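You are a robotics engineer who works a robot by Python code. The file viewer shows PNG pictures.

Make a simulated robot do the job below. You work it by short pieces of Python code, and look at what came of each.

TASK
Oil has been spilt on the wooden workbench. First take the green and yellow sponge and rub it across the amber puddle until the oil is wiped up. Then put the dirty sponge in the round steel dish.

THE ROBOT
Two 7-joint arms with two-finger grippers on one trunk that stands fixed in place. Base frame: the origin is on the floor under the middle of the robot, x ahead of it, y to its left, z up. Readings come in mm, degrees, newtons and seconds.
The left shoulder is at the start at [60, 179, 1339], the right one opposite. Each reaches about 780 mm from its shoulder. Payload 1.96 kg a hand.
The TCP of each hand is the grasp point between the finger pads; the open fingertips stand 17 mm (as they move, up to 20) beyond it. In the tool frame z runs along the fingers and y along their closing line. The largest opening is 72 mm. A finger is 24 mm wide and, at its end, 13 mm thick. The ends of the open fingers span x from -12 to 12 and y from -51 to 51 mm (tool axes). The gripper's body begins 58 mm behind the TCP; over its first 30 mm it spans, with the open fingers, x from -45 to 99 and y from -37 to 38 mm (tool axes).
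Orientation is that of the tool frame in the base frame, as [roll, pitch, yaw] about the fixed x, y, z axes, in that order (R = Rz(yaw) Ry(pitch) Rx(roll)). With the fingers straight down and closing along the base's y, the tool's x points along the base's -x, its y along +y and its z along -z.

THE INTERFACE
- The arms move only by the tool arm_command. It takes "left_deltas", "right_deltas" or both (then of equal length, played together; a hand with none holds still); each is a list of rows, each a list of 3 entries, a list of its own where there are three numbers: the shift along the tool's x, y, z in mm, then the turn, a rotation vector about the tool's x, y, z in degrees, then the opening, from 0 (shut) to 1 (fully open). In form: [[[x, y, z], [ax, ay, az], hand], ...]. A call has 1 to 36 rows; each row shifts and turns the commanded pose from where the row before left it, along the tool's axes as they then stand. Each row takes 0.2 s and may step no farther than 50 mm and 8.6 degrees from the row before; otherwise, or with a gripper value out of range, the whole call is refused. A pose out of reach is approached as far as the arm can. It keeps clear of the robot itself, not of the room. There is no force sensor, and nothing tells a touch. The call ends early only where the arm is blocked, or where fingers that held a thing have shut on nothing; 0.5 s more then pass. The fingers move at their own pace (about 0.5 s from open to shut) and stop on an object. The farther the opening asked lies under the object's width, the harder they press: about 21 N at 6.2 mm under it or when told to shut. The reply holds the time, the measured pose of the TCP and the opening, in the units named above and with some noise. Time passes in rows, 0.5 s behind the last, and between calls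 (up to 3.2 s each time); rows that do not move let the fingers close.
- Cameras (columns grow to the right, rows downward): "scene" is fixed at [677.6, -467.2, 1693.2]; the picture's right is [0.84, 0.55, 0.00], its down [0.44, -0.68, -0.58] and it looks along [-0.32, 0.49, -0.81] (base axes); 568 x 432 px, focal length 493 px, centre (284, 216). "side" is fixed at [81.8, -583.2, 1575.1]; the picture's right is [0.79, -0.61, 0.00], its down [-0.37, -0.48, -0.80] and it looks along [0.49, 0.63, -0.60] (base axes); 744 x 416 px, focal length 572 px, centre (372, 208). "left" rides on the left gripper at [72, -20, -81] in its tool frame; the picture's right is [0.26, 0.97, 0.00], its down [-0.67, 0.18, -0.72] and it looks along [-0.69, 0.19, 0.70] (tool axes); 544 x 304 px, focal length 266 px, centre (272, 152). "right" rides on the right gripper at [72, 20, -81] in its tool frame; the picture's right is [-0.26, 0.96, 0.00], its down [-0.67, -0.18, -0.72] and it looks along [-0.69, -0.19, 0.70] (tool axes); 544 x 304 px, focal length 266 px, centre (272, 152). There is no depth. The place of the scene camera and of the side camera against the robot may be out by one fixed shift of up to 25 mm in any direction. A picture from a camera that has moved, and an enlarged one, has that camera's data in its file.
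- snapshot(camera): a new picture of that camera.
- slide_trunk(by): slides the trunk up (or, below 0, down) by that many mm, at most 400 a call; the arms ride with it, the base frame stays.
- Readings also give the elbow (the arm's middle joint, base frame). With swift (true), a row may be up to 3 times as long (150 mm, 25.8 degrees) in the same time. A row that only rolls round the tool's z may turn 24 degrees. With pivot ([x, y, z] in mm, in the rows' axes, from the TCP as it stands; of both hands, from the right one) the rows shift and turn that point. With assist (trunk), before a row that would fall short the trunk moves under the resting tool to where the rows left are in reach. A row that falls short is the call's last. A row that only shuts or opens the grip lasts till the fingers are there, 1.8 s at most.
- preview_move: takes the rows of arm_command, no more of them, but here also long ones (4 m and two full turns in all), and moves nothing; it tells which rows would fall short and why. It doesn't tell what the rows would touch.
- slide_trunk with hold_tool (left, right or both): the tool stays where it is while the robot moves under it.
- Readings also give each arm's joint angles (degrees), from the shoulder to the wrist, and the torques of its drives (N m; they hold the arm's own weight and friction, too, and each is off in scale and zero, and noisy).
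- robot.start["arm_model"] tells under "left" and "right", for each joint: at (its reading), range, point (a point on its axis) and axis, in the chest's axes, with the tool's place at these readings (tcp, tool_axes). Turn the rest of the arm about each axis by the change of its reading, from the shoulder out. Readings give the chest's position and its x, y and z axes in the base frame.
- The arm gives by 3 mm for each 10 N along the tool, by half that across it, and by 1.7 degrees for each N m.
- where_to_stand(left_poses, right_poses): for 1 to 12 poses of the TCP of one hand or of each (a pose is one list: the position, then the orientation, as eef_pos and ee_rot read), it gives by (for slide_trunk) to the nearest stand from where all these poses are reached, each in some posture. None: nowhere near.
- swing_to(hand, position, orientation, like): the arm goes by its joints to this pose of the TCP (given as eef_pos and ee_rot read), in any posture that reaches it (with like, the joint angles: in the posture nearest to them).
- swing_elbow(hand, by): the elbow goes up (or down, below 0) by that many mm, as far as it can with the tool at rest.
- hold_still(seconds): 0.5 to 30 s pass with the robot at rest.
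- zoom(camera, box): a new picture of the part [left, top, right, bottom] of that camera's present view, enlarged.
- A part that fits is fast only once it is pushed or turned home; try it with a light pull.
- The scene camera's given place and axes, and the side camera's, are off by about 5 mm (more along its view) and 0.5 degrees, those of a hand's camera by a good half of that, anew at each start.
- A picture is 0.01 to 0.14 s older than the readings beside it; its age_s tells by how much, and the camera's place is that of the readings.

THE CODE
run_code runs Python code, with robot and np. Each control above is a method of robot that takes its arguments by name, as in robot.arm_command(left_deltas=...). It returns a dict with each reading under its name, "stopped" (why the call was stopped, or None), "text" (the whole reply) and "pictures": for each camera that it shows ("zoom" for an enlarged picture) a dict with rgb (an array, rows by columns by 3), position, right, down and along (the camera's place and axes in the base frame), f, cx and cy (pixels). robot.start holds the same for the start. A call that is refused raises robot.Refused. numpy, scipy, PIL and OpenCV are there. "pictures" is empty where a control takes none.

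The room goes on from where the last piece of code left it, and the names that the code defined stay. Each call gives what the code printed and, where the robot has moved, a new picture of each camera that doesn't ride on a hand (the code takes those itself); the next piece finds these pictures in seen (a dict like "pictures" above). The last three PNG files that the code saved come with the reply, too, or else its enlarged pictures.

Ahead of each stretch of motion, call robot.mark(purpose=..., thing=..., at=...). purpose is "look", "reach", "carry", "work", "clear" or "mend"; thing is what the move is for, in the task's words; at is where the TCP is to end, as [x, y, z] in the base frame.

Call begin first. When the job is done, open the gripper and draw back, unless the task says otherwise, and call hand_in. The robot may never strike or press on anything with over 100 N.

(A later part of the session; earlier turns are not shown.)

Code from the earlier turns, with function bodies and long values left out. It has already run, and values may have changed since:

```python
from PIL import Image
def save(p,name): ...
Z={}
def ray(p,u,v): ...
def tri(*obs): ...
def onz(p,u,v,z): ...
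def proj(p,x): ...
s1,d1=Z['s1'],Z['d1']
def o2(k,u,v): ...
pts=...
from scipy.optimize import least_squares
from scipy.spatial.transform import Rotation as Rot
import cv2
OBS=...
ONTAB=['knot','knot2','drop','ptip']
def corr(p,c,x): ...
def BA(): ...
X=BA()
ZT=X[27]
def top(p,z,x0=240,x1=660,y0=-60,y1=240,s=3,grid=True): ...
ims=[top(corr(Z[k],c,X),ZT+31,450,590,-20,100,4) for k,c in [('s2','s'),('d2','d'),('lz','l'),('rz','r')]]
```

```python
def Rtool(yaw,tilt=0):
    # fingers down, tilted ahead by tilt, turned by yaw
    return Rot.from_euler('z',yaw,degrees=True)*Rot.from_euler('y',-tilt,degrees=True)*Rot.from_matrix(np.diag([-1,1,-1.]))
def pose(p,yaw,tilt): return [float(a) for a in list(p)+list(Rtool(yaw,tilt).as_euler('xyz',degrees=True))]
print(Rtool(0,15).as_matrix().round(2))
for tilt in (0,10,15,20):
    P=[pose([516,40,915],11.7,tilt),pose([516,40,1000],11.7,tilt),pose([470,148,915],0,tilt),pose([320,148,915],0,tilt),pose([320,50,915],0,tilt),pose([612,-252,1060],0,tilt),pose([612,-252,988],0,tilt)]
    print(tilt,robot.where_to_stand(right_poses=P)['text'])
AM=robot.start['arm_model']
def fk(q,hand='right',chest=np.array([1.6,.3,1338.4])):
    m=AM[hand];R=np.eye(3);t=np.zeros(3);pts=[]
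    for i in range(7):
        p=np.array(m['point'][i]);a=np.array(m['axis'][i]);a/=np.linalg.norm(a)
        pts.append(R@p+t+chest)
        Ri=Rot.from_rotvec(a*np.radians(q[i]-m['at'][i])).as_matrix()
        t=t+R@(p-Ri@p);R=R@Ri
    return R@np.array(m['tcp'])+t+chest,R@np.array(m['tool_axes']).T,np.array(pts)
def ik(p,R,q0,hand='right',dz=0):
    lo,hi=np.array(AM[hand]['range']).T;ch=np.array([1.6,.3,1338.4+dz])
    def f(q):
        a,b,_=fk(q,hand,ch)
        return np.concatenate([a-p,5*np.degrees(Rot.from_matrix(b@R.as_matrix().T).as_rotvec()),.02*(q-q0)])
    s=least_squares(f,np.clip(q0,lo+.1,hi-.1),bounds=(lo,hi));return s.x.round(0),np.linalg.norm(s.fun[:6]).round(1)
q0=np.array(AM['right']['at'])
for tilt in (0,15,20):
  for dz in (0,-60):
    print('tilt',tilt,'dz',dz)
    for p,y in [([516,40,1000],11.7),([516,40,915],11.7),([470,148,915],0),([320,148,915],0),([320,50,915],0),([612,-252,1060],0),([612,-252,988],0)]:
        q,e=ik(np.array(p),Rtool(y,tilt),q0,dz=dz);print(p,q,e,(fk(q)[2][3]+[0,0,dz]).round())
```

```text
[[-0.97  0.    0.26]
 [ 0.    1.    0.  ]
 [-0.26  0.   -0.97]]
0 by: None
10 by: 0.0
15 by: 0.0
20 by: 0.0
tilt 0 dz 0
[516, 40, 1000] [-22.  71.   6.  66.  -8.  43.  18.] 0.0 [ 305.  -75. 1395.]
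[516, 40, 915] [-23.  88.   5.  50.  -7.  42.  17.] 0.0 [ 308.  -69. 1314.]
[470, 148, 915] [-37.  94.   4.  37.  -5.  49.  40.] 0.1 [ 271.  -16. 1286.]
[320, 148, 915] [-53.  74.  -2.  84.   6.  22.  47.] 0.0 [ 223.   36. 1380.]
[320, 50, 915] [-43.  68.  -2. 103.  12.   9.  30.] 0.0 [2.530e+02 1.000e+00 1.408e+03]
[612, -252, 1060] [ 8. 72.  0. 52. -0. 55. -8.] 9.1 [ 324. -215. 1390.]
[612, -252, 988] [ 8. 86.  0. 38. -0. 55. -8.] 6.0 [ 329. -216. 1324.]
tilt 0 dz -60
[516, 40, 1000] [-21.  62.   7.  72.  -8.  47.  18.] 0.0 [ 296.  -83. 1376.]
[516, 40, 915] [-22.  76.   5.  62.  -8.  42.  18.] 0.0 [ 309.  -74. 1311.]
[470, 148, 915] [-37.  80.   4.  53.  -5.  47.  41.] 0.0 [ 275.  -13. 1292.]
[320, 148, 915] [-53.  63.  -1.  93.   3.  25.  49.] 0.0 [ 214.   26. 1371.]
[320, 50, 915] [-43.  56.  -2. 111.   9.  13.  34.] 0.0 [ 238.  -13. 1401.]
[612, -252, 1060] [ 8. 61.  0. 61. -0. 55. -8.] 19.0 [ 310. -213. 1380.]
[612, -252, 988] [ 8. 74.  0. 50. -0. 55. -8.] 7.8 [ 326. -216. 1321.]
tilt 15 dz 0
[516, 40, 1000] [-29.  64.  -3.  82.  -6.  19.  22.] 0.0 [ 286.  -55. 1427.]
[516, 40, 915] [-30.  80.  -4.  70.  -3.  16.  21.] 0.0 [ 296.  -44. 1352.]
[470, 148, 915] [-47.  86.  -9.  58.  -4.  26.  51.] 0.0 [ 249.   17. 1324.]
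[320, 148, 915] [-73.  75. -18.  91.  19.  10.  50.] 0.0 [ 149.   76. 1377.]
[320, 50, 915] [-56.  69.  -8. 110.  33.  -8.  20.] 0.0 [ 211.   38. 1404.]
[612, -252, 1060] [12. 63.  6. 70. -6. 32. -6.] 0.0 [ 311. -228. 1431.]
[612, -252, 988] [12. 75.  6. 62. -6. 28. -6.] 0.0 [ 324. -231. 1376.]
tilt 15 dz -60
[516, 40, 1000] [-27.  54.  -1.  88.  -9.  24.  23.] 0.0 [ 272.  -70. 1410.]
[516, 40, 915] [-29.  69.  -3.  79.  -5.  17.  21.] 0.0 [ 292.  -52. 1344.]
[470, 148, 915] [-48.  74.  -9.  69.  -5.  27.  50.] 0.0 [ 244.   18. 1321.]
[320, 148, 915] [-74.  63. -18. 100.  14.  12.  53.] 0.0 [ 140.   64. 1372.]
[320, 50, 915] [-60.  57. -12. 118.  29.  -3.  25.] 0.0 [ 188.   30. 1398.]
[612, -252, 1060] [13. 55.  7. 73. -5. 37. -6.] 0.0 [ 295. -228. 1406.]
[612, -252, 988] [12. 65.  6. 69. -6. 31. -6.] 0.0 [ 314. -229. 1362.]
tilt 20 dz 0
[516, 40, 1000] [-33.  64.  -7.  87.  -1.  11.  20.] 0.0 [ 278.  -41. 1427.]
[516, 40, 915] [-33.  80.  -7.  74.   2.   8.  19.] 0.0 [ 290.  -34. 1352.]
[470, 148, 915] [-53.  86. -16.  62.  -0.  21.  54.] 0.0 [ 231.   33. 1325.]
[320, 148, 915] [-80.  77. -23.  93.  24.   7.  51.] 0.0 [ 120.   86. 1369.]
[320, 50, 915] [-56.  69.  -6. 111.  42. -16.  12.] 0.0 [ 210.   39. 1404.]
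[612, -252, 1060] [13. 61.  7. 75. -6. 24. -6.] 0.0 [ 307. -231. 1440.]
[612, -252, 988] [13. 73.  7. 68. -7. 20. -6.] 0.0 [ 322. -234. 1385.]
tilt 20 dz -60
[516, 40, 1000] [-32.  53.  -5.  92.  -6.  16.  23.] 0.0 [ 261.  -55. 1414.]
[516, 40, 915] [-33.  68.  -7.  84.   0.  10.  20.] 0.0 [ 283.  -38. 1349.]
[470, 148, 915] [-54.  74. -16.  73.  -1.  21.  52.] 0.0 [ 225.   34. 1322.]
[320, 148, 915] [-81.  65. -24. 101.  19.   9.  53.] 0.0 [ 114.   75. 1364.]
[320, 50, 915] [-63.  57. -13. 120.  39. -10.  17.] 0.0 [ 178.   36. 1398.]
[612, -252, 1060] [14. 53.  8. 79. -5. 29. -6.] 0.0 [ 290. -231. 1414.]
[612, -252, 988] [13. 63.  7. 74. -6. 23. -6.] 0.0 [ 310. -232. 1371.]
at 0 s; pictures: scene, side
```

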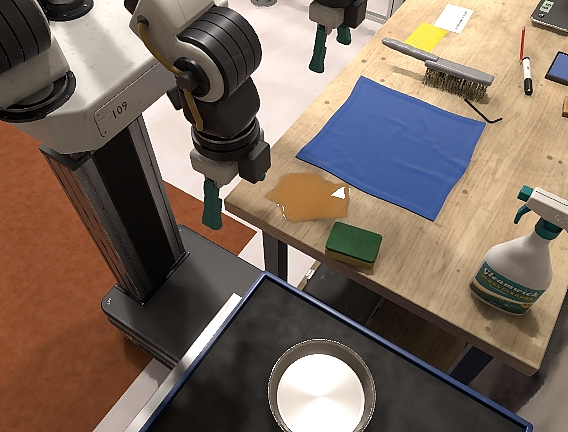

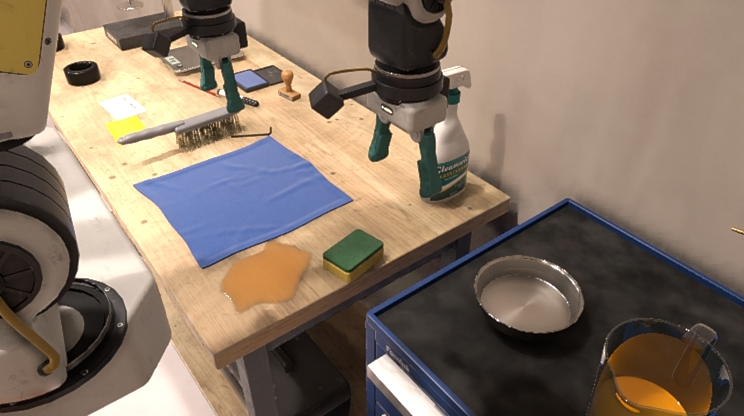

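```python
S=robot.start
cmd={h:(np.array(S[h+'_eef_pos'],float),Rot.from_euler('xyz',S[h+'_ee_rot'],degrees=True)) for h in('left','right')}
def rows(h,path):
    p,R=cmd[h];out=[]
    for q,Q,g in path:
        out.append([[float(a) for a in R.inv().apply(q-p)],[float(a) for a in np.degrees((R.inv()*Q).as_rotvec())],float(g)]);p,R=q,Q
    return out
def ease(n):
    t=np.arange(1,n+1)/n;return t*t*(3-2*t)
def bez(P,t):
    P=[np.array(p,float) for p in P]
    while len(P)>1:P=[a+(b-a)*t for a,b in zip(P,P[1:])]
    return P[0]
def curve(P,R0,R1,g,n):
    rv=(R0.inv()*R1).as_rotvec()
    return [(bez(P,t),R0*Rot.from_rotvec(rv*t),g) for t in ease(n)]
LOG=[]
def go(right=None,left=None):
    kw={}
    if right:kw['right_deltas']=rows('right',right)
    if left:kw['left_deltas']=rows('left',left)
    r=robot.arm_command(**kw)
    if right:cmd['right']=right[-1][:2]
    if left:cmd['left']=left[-1][:2]
    LOG.append(r);print(r['text']);print('stopped',r['stopped'],'cmd',cmd['right'][0].round(1),cmd['right'][1].as_euler('xyz',degrees=True).round(1))
    return r
TILT=10
Rg=Rtool(11.7,TILT)
pre=np.array([516,39.5,920])-Rg.apply([0,0,1])*55
pR=curve([cmd['right'][0],[490,-60,1200],[497,36,1100],pre],cmd['right'][1],Rg,1,16)
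pL=curve([cmd['left'][0],[350,340,1235]],cmd['left'][1],cmd['left'][1],1,10);pL+= [pL[-1]]*6
print(pre,max(np.linalg.norm(r[0]) for r in rows('right',pR)))
print(robot.preview_move(right_deltas=rows('right',pR),left_deltas=rows('left',pL))['text'])
```

```text
[506.64778589  37.56324956 974.16442642] 34.92338035633238
every row is in reach
at 0 s; pictures: scene, side
```

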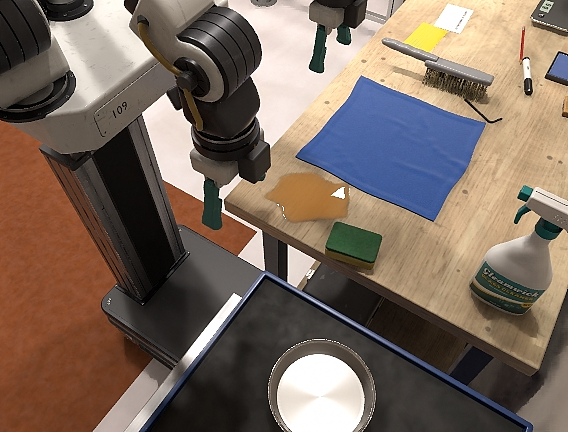

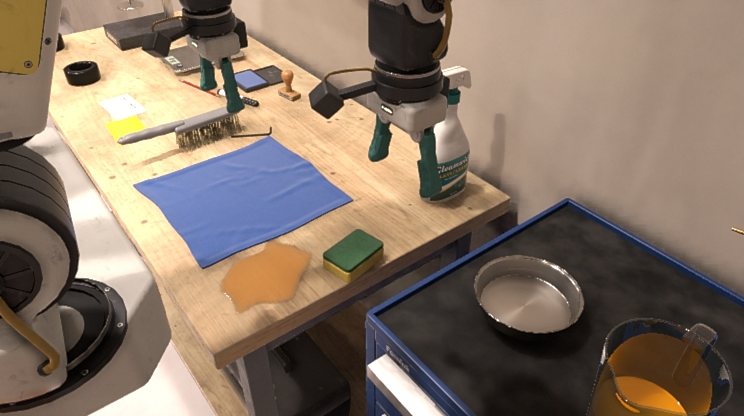

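```python
robot.mark(purpose='reach',thing='green and yellow sponge',at=[float(a) for a in pre])
r=go(right=pR,left=pL)
Z['r4']=robot.snapshot(camera='right')['pictures']['right']
Z['s4']=robot.zoom(camera='scene',box=[270,150,450,287])['pictures']['zoom']
Z['d4']=robot.zoom(camera='side',box=[250,170,460,288])['pictures']['zoom']
def sv(*ks):
    for k in ks:
        p=Z[k];h,w=p['rgb'].shape[:2]
        Image.fromarray(p['rgb']).resize((2*w,2*h),Image.LANCZOS).save(k+'.png')
sv('r4','s4','d4')
```

```text
time: 4.4
left_eef_pos: [348.5, 339.2, 1233.5]
left_ee_rot: [180.0, -0.2, 180.0]
left_finger_gap: 71.9
left_joint angles: [16.7, 7.7, -13.2, 123.5, 2.3, 49.1, -31.3]
left_joint torques: [-0.65, -7.17, -0.3, -4.19, 0.08, 0.0, -0.02]
left_elbow: [125.1, 205.6, 1604.5]
right_eef_pos: [505.4, 37.3, 975.3]
right_ee_rot: [-180.0, 10.1, -168.7]
right_finger_gap: 72.1
right_joint angles: [-23.6, 68.5, 4.6, 79.0, -17.0, 23.5, 28.5]
right_joint torques: [0.87, -14.91, 1.38, -4.55, -0.03, -0.08, 0.13]
right_elbow: [300.2, -69.0, 1406.0]
left joints allow a turn about the tool's z of: [140.0, -210.0]
right joints allow a turn about the tool's z of: [190.0, -230.0]
trunk travel left (down, up): [-884.0, 106.0]
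chest position: [2.6, 1.7, 1339.9]
chest axes: [[1.0, 0.0, -0.0018], [0.0, 1.0, -0.001], [0.0018, 0.001, 1.0]]
stopped None cmd [506.6  37.6 974.2] [-180.    10.  -168.3]
at 4 s; pictures: scene, side, r4.png, s4.png, d4.png
```

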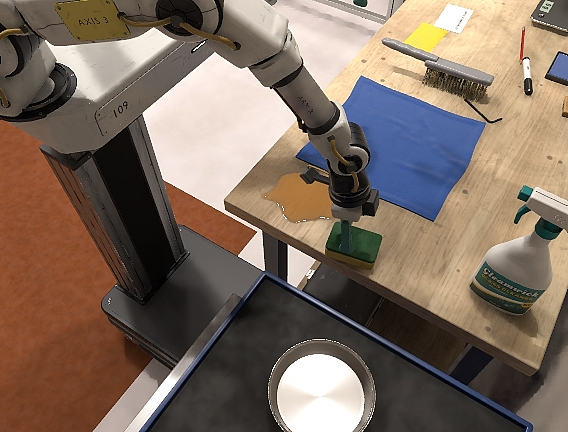

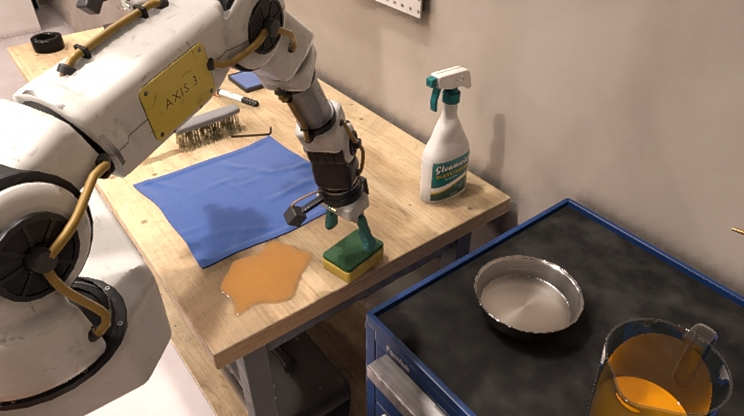

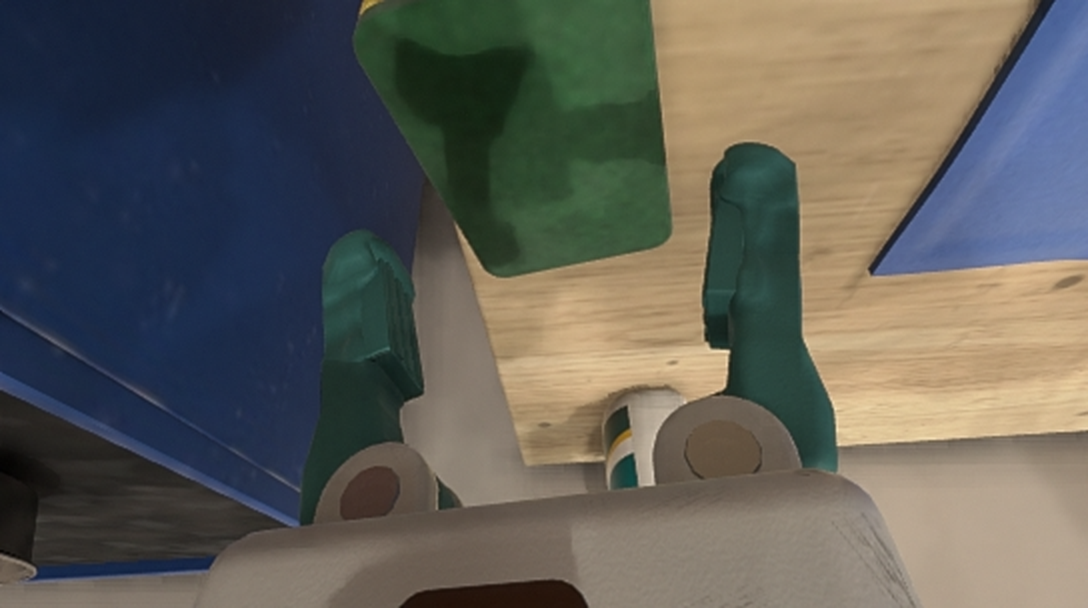

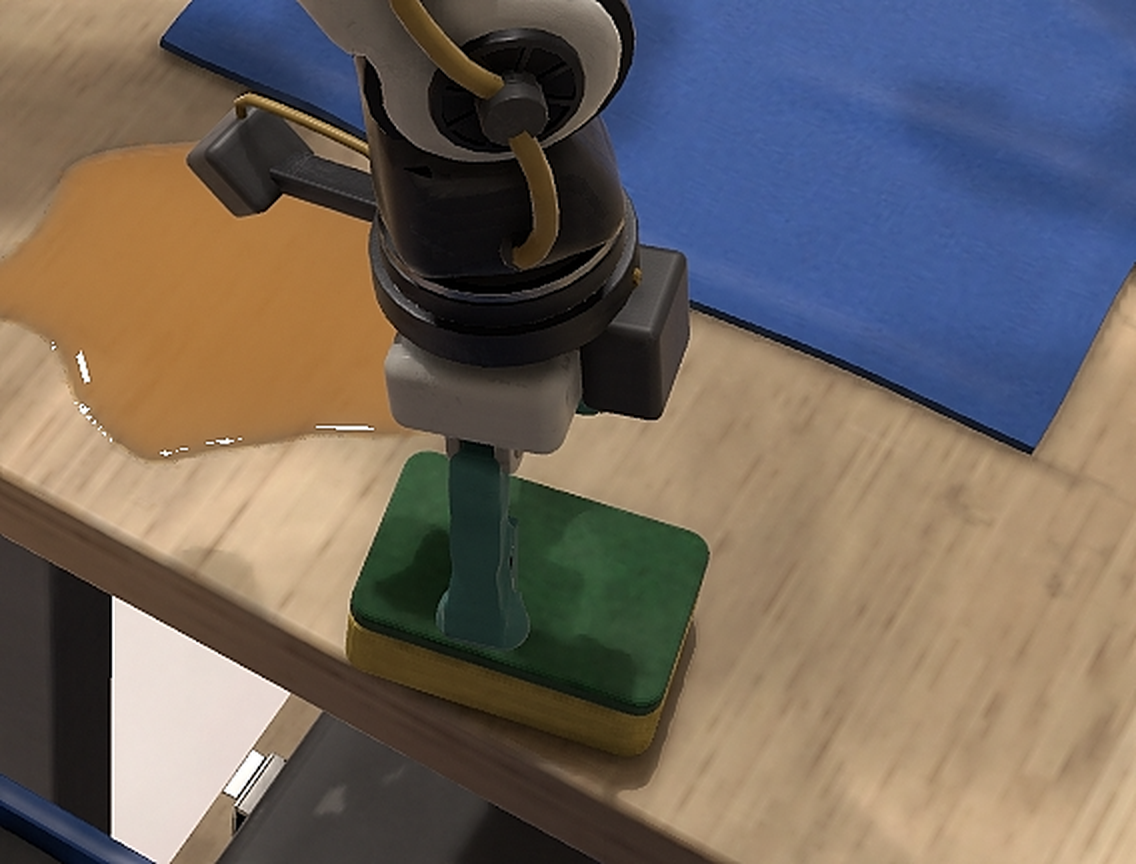

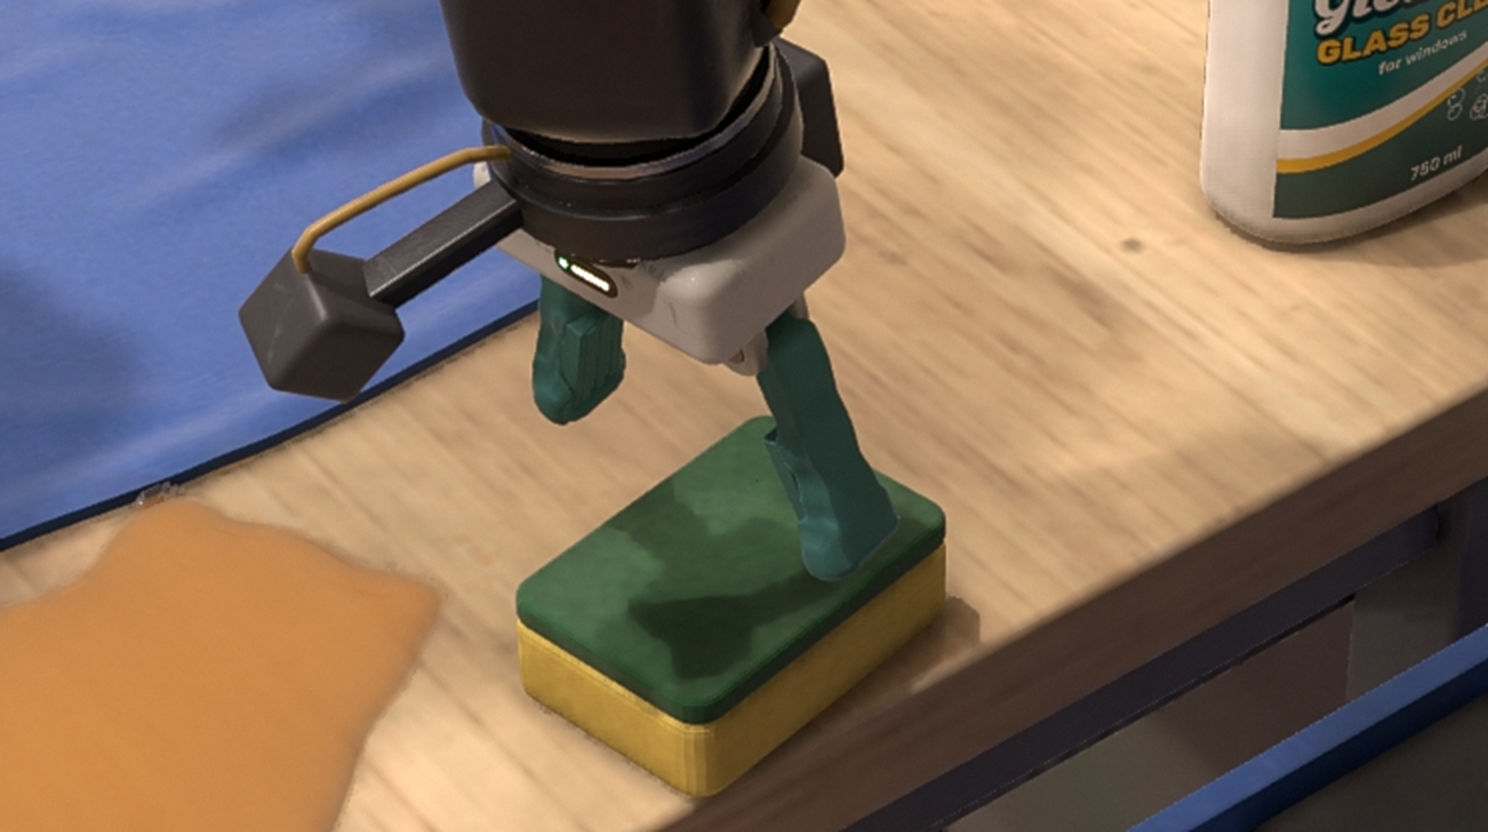

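```python
OBS['knot'].append(('r',)+o2('r4',673,362.5))
OBS['cloth'].append(('r',)+o2('r4',873,275))
OBS['knot2'].append(('r',)+o2('r4',1069,283))
X=BA();ZT=X[27]
ims=[top(corr(Z[k],c,X),ZT+31,450,590,-20,100,4) for k,c in [('s2','s'),('d2','d'),('r4','r'),('rz','r')]]
Image.fromarray(np.vstack([np.hstack(ims[:2]),np.hstack(ims[2:])])).save('t3.png')
def green(im):
    a=im.astype(float);return ((a[...,1]>a[...,0]*1.12)&(a[...,1]>a[...,2]*1.12)).astype(np.uint8)
for k,c in [('r4','r'),('s2','s'),('d2','d')]:
  for dz in (28,30,32):
    m=green(top(corr(Z[k],c,X),ZT+dz,450,590,-20,100,4,False));m=cv2.morphologyEx(m,cv2.MORPH_OPEN,np.ones((5,5)))
    cs,_=cv2.findContours(m,0,1);cc=max(cs,key=cv2.contourArea);(cx,cy),(w,h),a=cv2.minAreaRect(cc)
    print(k,dz,round(450+cx/4,1),round(100-cy/4,1),round(w/4,1),round(h/4,1),round(a,1))
# fingertips drawn in
P=np.array(r['right_eef_pos']);Rm=Rot.from_euler('xyz',r['right_ee_rot'],degrees=True)
for k,c in [('d4','d'),('r4','r')]:
    q=corr(Z[k],c,X);im=cv2.resize(Z[k]['rgb'],None,fx=2,fy=2,interpolation=cv2.INTER_CUBIC)
    for sg in (1,-1):
        pts=P+Rm.apply([[-12,36*sg,17],[12,36*sg,17],[12,51*sg,17],[-12,51*sg,17]])
        cv2.polylines(im,[np.round(proj(q,pts)*2).astype(np.int32)],True,(255,0,0),1)
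    Image.fromarray(im).save('f'+k+'.png')
```

```text
cost 6.128368019414842 shift [ 3.4 16.   4.2] table 898.9 1.7
[[-0.64 -1.5   0.78  0.26 -0.18  0.14]
 [ 1.07 -0.34  3.   -0.05 -0.    0.09]
 [-0.03 -0.54 -1.11  0.03 -0.04  0.06]
 [-0.16 -0.26 -1.67 -0.05  0.25  0.11]]
knot [698.7 106.2 898.7] [2.1 1.6 1.7]
cloth [616.7 183.6 903.4] [2.  1.7 1.8]
knot2 [641.3 291.6 899.2] [2.1 1.9 1.7]
drop [482.1 112.3 898.9] [1.8 1.6 1.8]
dish [ 607.9 -248.4  969.6] [2.1 1.7 2.5]
cloth2 [295.2 181.6 902.3] [1.8 2.3 2.4]
ptip [300.   55.3 898.9] [2.1 2.2 1.8]
r4 28 515.1 39.2 65.6 97.3 78.5
r4 30 513.4 39.2 64.5 95.7 78.5
r4 32 511.8 39.2 63.3 93.9 78.5
s2 28 512.7 39.6 67.4 94.3 78.5
s2 30 513.2 38.3 67.2 94.0 78.5
s2 32 513.6 37.1 67.1 93.8 78.5
d2 28 512.6 39.6 67.3 97.4 78.3
d2 30 511.3 37.8 66.9 97.2 78.2
d2 32 510.0 35.9 66.9 96.7 78.3
at 4 s; pictures: t3.png, fd4.png, fr4.png
```

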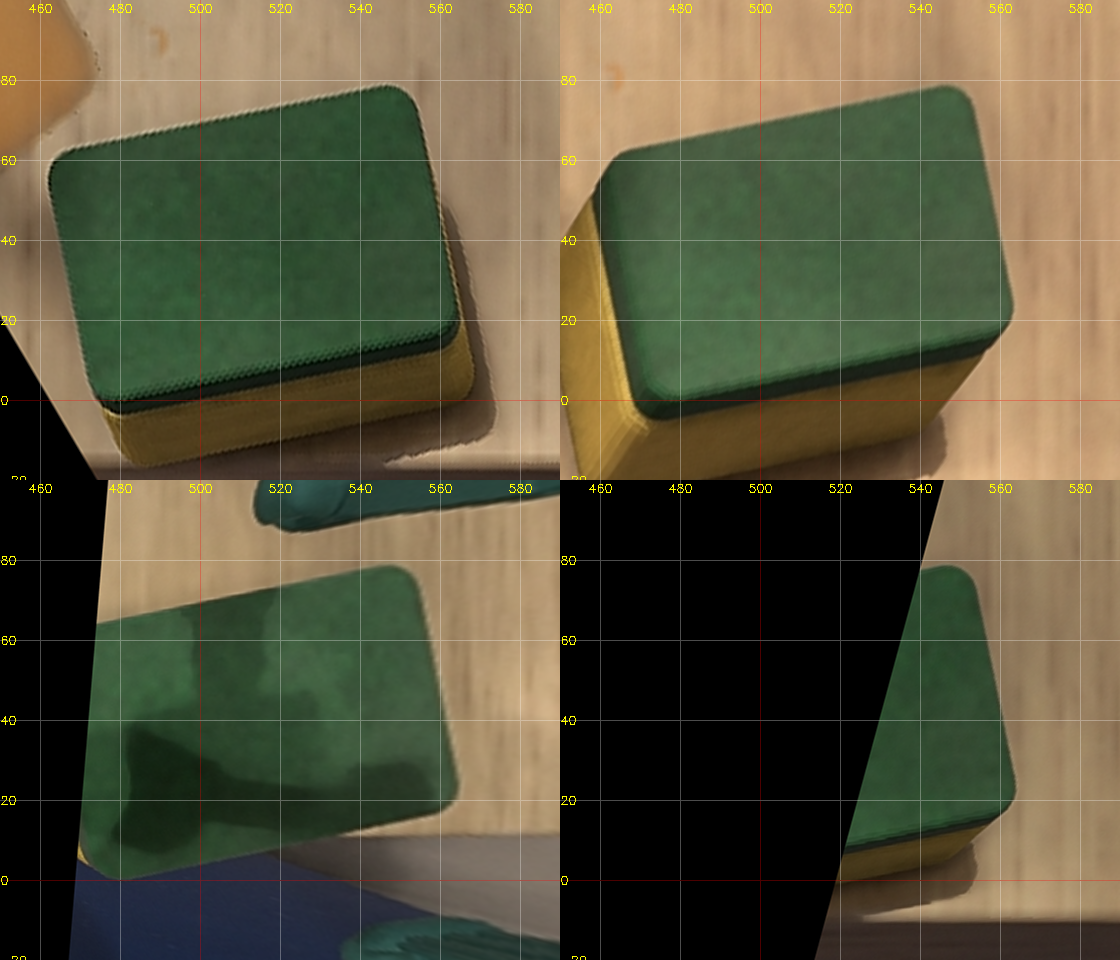

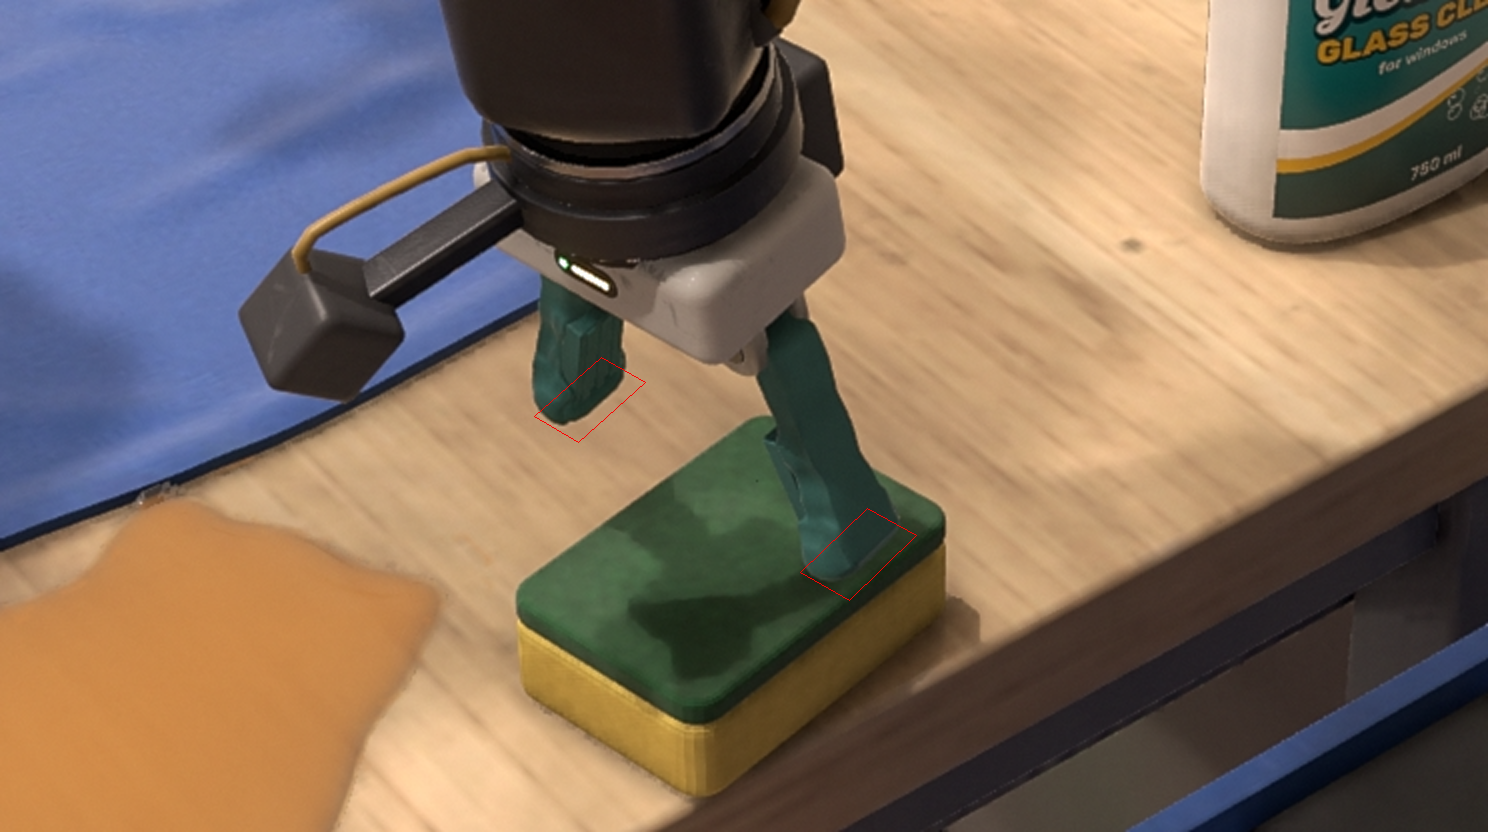

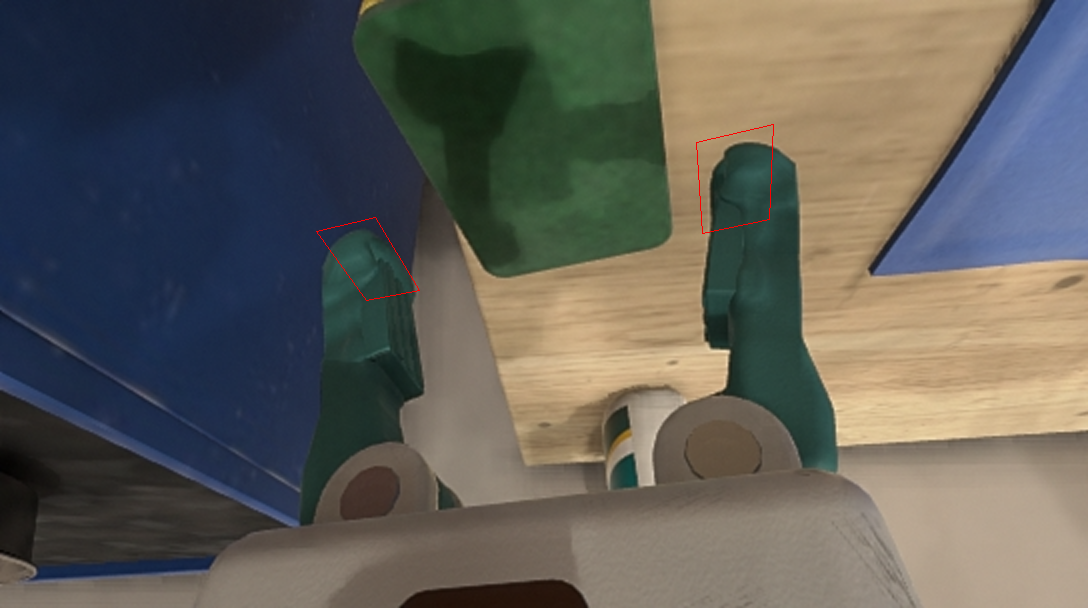

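```python
G=np.array([513.3,38.9,924.0])
robot.mark(purpose='reach',thing='green and yellow sponge',at=[float(a) for a in G])
p0=cmd['right'][0]
path=curve([p0,G],Rg,Rg,1,5)+[(G,Rg,1),(G,Rg,0)]
r=go(right=path)
Z['r5']=robot.snapshot(camera='right')['pictures']['right']
Z['s5']=robot.zoom(camera='scene',box=[270,150,450,287])['pictures']['zoom']
Z['d5']=robot.zoom(camera='side',box=[250,170,460,288])['pictures']['zoom']
sv('r5','s5','d5')
```

```text
time: 9.4
left_eef_pos: [348.7, 339.4, 1233.6]
left_ee_rot: [-179.9, -0.2, 180.0]
left_finger_gap: 71.9
left_joint angles: [16.7, 7.7, -13.2, 123.5, 2.3, 49.1, -31.3]
left_joint torques: [-0.52, -7.13, -0.2, -4.18, 0.05, -0.03, -0.03]
left_elbow: [125.1, 205.6, 1604.5]
right_eef_pos: [512.0, 40.3, 926.7]
right_ee_rot: [-179.7, 9.9, -168.4]
right_finger_gap: 18.8
right_joint angles: [-23.9, 79.0, 4.3, 68.6, -16.9, 23.6, 27.6]
right_joint torques: [0.93, -15.28, 0.99, -4.39, 0.0, -0.19, 0.12]
right_elbow: [308.4, -66.4, 1356.5]
right joints allow a turn about the tool's z of: [190.0, -220.0]
trunk travel left (down, up): [-884.0, 106.0]
chest position: [2.7, 1.8, 1339.9]
chest axes: [[1.0, 0.0, -0.0019], [0.0, 1.0, -0.0011], [0.0019, 0.0011, 1.0]]
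stopped None cmd [513.3  38.9 924. ] [-180.    10.  -168.3]
at 9 s; pictures: scene, side, r5.png, s5.png, d5.png
```

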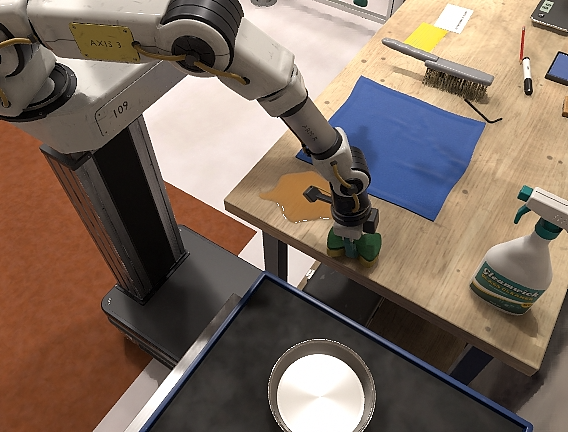

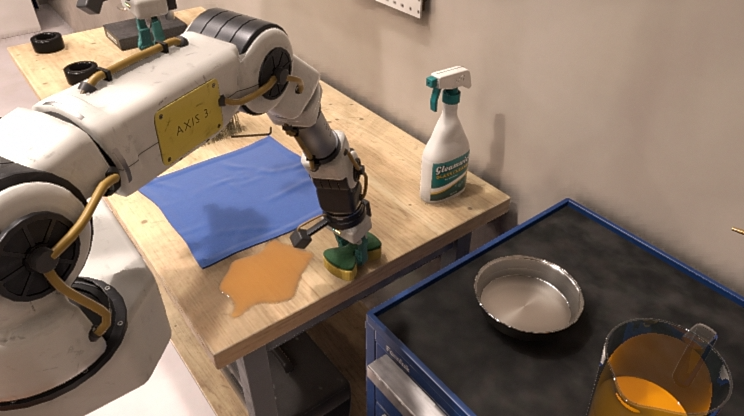

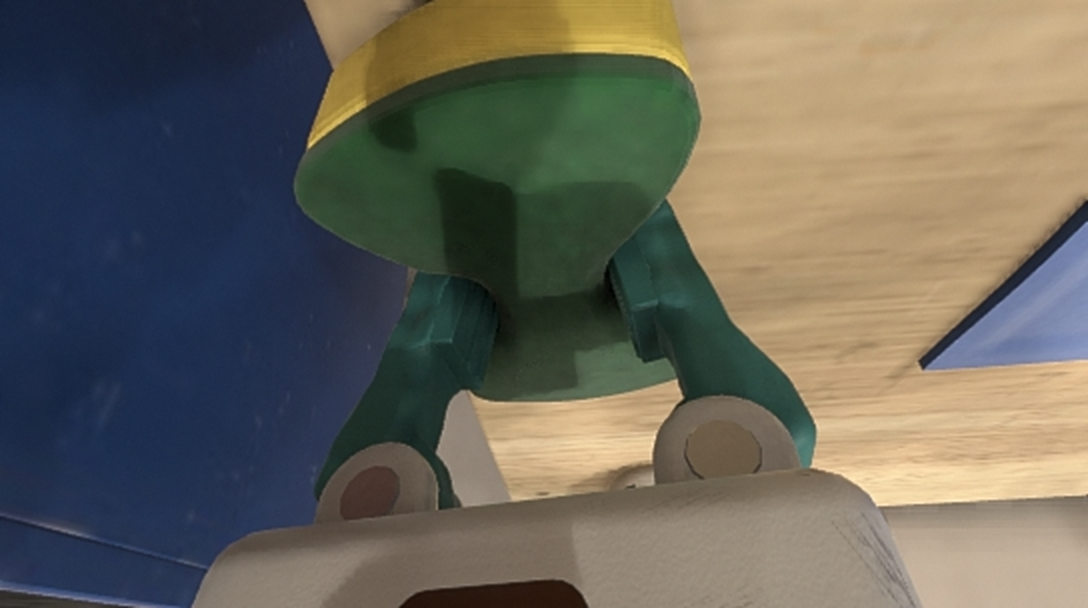

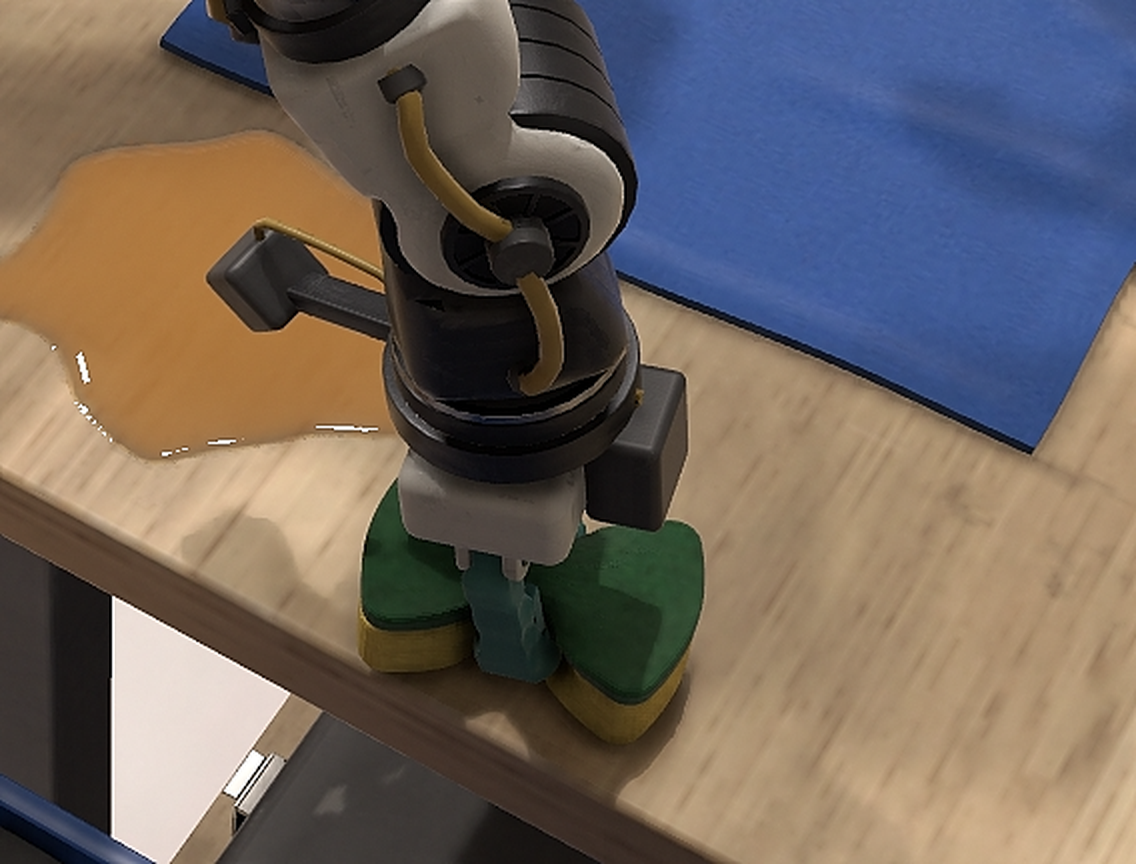

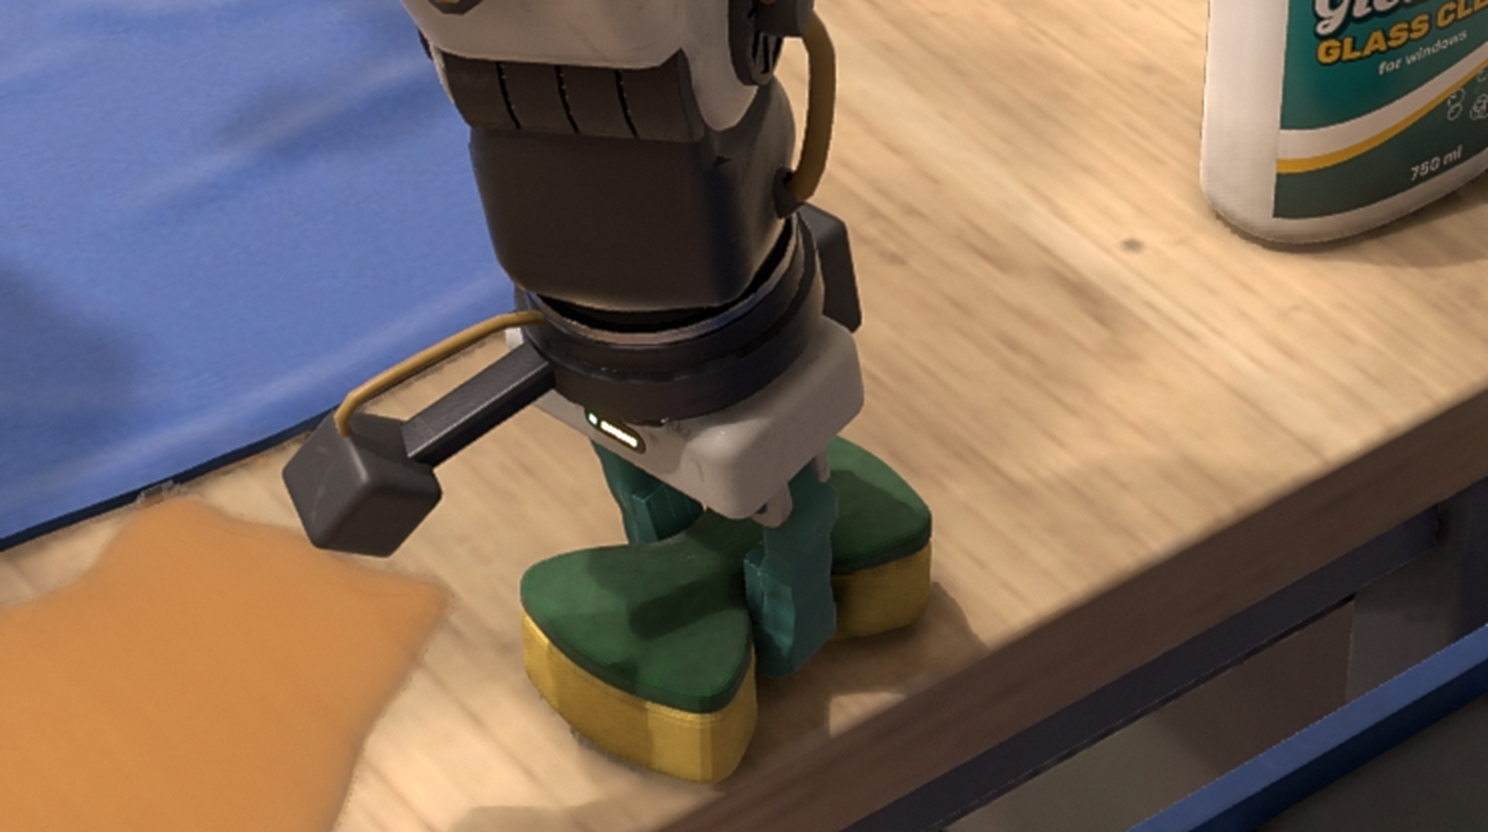

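```python
GR=0.6
R0=Rtool(0,TILT)
A=np.array([478,56,923.0])
robot.mark(purpose='carry',thing='green and yellow sponge',at=[float(a) for a in A])
path=[(G,Rg,GR)]+curve([G,G+[-5,4,12],A+[8,-2,14],A],Rg,R0,GR,6)
r=go(right=path)
def look(n,box_s=[220,125,440,292],box_d=[140,195,440,365]):
    Z['r%d'%n]=robot.snapshot(camera='right')['pictures']['right']
    Z['s%d'%n]=robot.zoom(camera='scene',box=box_s)['pictures']['zoom']
    Z['d%d'%n]=robot.zoom(camera='side',box=box_d)['pictures']['zoom']
    sv('r%d'%n,'s%d'%n,'d%d'%n)
look(6)
```

```text
time: 11.5
left_eef_pos: [348.8, 339.2, 1233.6]
left_ee_rot: [180.0, -0.2, 180.0]
left_finger_gap: 71.9
left_joint angles: [16.7, 7.7, -13.2, 123.4, 2.3, 49.1, -31.3]
left_joint torques: [-0.28, -6.93, -0.26, -4.15, 0.08, -0.05, -0.06]
left_elbow: [125.1, 205.6, 1604.5]
right_eef_pos: [478.3, 55.6, 925.9]
right_ee_rot: [-179.8, 10.3, -179.8]
right_finger_gap: 44.4
right_joint angles: [-32.7, 75.9, -1.7, 76.1, -11.8, 19.7, 43.1]
right_joint torques: [0.16, -13.92, 0.68, -2.89, 0.03, -0.01, 0.14]
right_elbow: [289.4, -34.0, 1371.1]
right joints allow a turn about the tool's z of: [180.0, -250.0]
trunk travel left (down, up): [-884.0, 106.0]
chest position: [2.6, 1.8, 1339.9]
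chest axes: [[1.0, 0.0, -0.0018], [0.0, 1.0, -0.001], [0.0018, 0.001, 1.0]]
stopped None cmd [478.  56. 923.] [180.  10. 180.]
at 12 s; pictures: scene, side, r6.png, s6.png, d6.png
```

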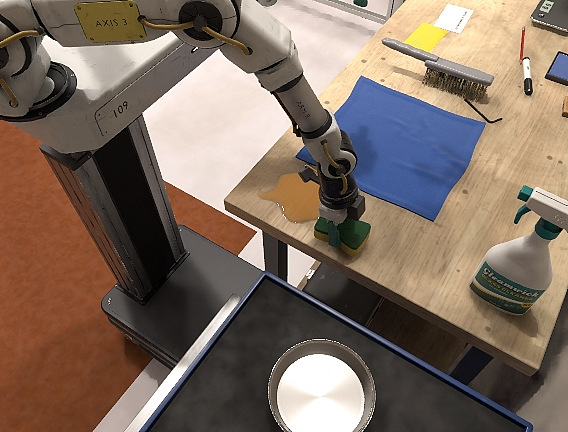

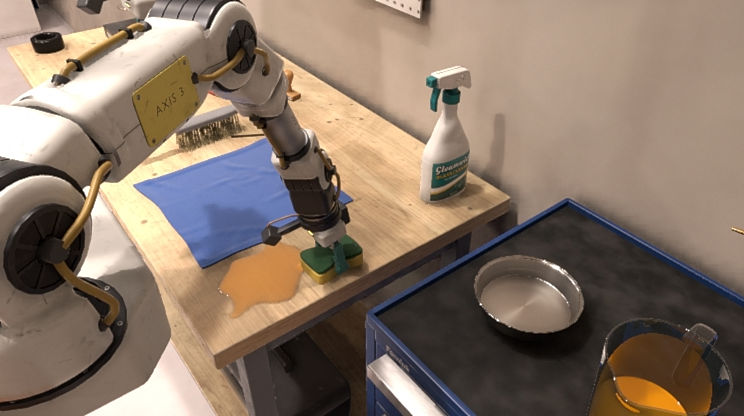

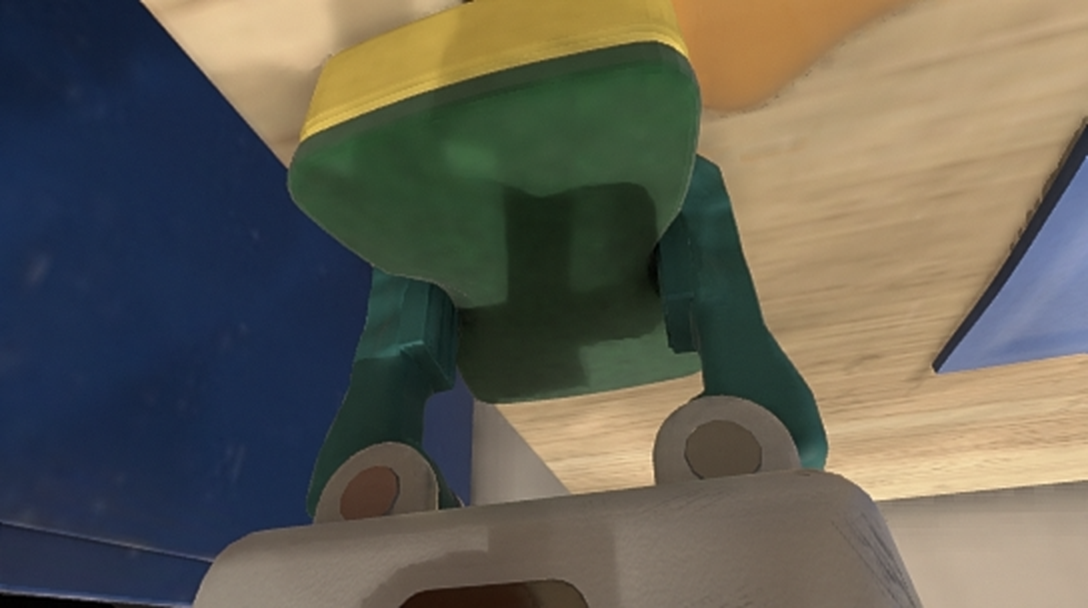

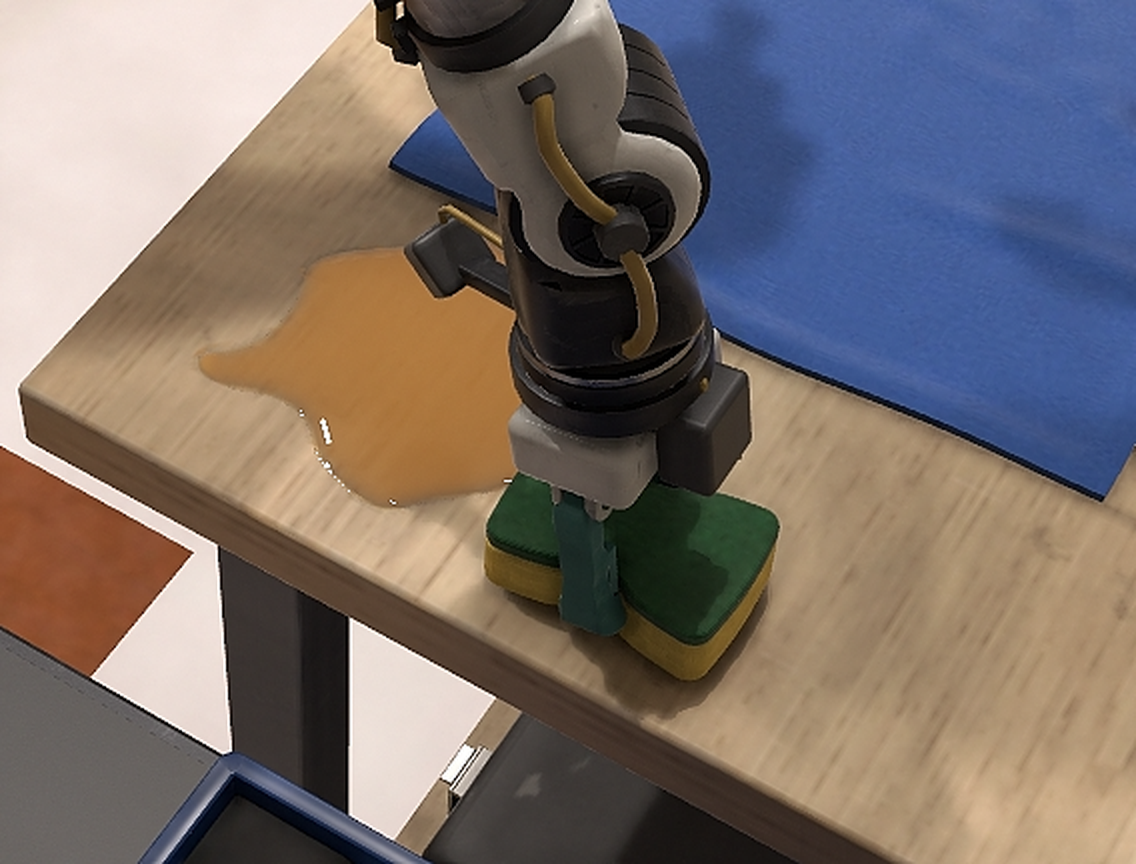

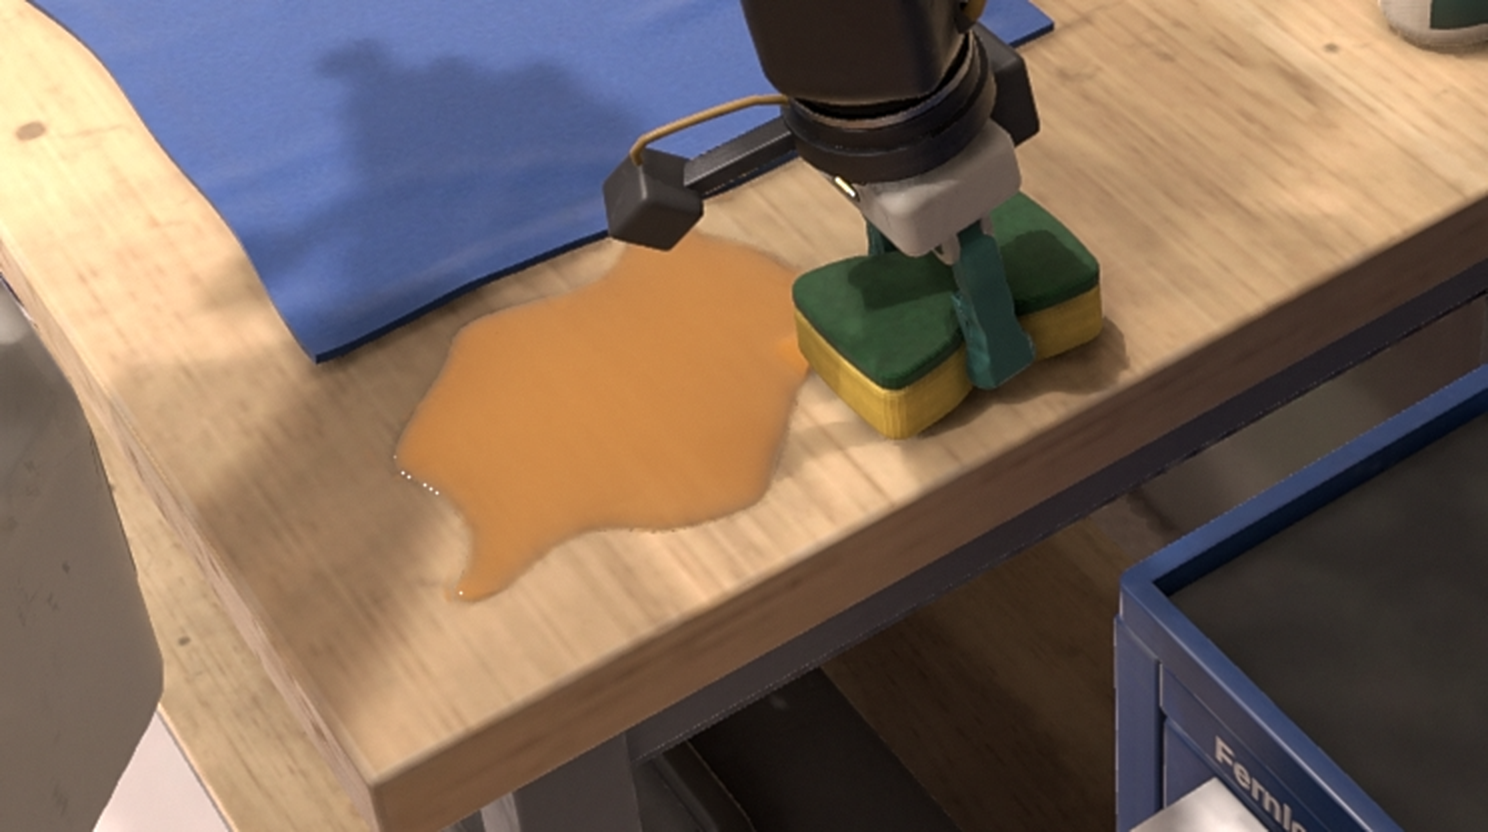

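```python
def line(pts,R,g,step):
    P=np.array([cmd['right'][0]]+[np.array(p,float) for p in pts]);s=np.r_[0,np.cumsum(np.linalg.norm(np.diff(P,axis=0),axis=1))]
    n=int(np.ceil(s[-1]/step));ss=np.linspace(0,s[-1],n+1)[1:]
    return [(np.array([np.interp(t,s,P[:,i]) for i in range(3)]),R,g) for t in ss]
ZW=922.5
robot.mark(purpose='work',thing='amber puddle of oil',at=[365,54,ZW])
r=go(right=line([[450,54,ZW],[365,54,ZW]],R0,GR,12))
look(7)
```

```text
time: 13.9
left_eef_pos: [348.5, 339.4, 1233.6]
left_ee_rot: [-179.9, -0.2, 180.0]
left_finger_gap: 71.9
left_joint angles: [16.7, 7.8, -13.2, 123.4, 2.3, 49.1, -31.2]
left_joint torques: [-0.77, -6.89, -0.15, -4.41, 0.1, -0.04, -0.02]
left_elbow: [125.4, 208.8, 1601.5]
right_eef_pos: [365.5, 53.3, 924.2]
right_ee_rot: [-179.8, 10.3, -179.8]
right_finger_gap: 44.4
right_joint angles: [-47.9, 67.7, -7.6, 101.8, -7.3, 3.4, 52.5]
right_joint torques: [0.44, -11.36, 0.13, -1.89, 0.08, 0.12, 0.17]
right_elbow: [239.3, 13.1, 1410.2]
right joints allow a turn about the tool's z of: [190.0, -280.0]
trunk travel left (down, up): [-884.0, 106.0]
chest position: [2.9, 1.7, 1338.9]
chest axes: [[1.0, 0.0, -0.0012], [0.0, 1.0, -0.0013], [0.0012, 0.0013, 1.0]]
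stopped None cmd [365.   54.  922.5] [180.  10. 180.]
at 14 s; pictures: scene, side, r7.png, s7.png, d7.png
```

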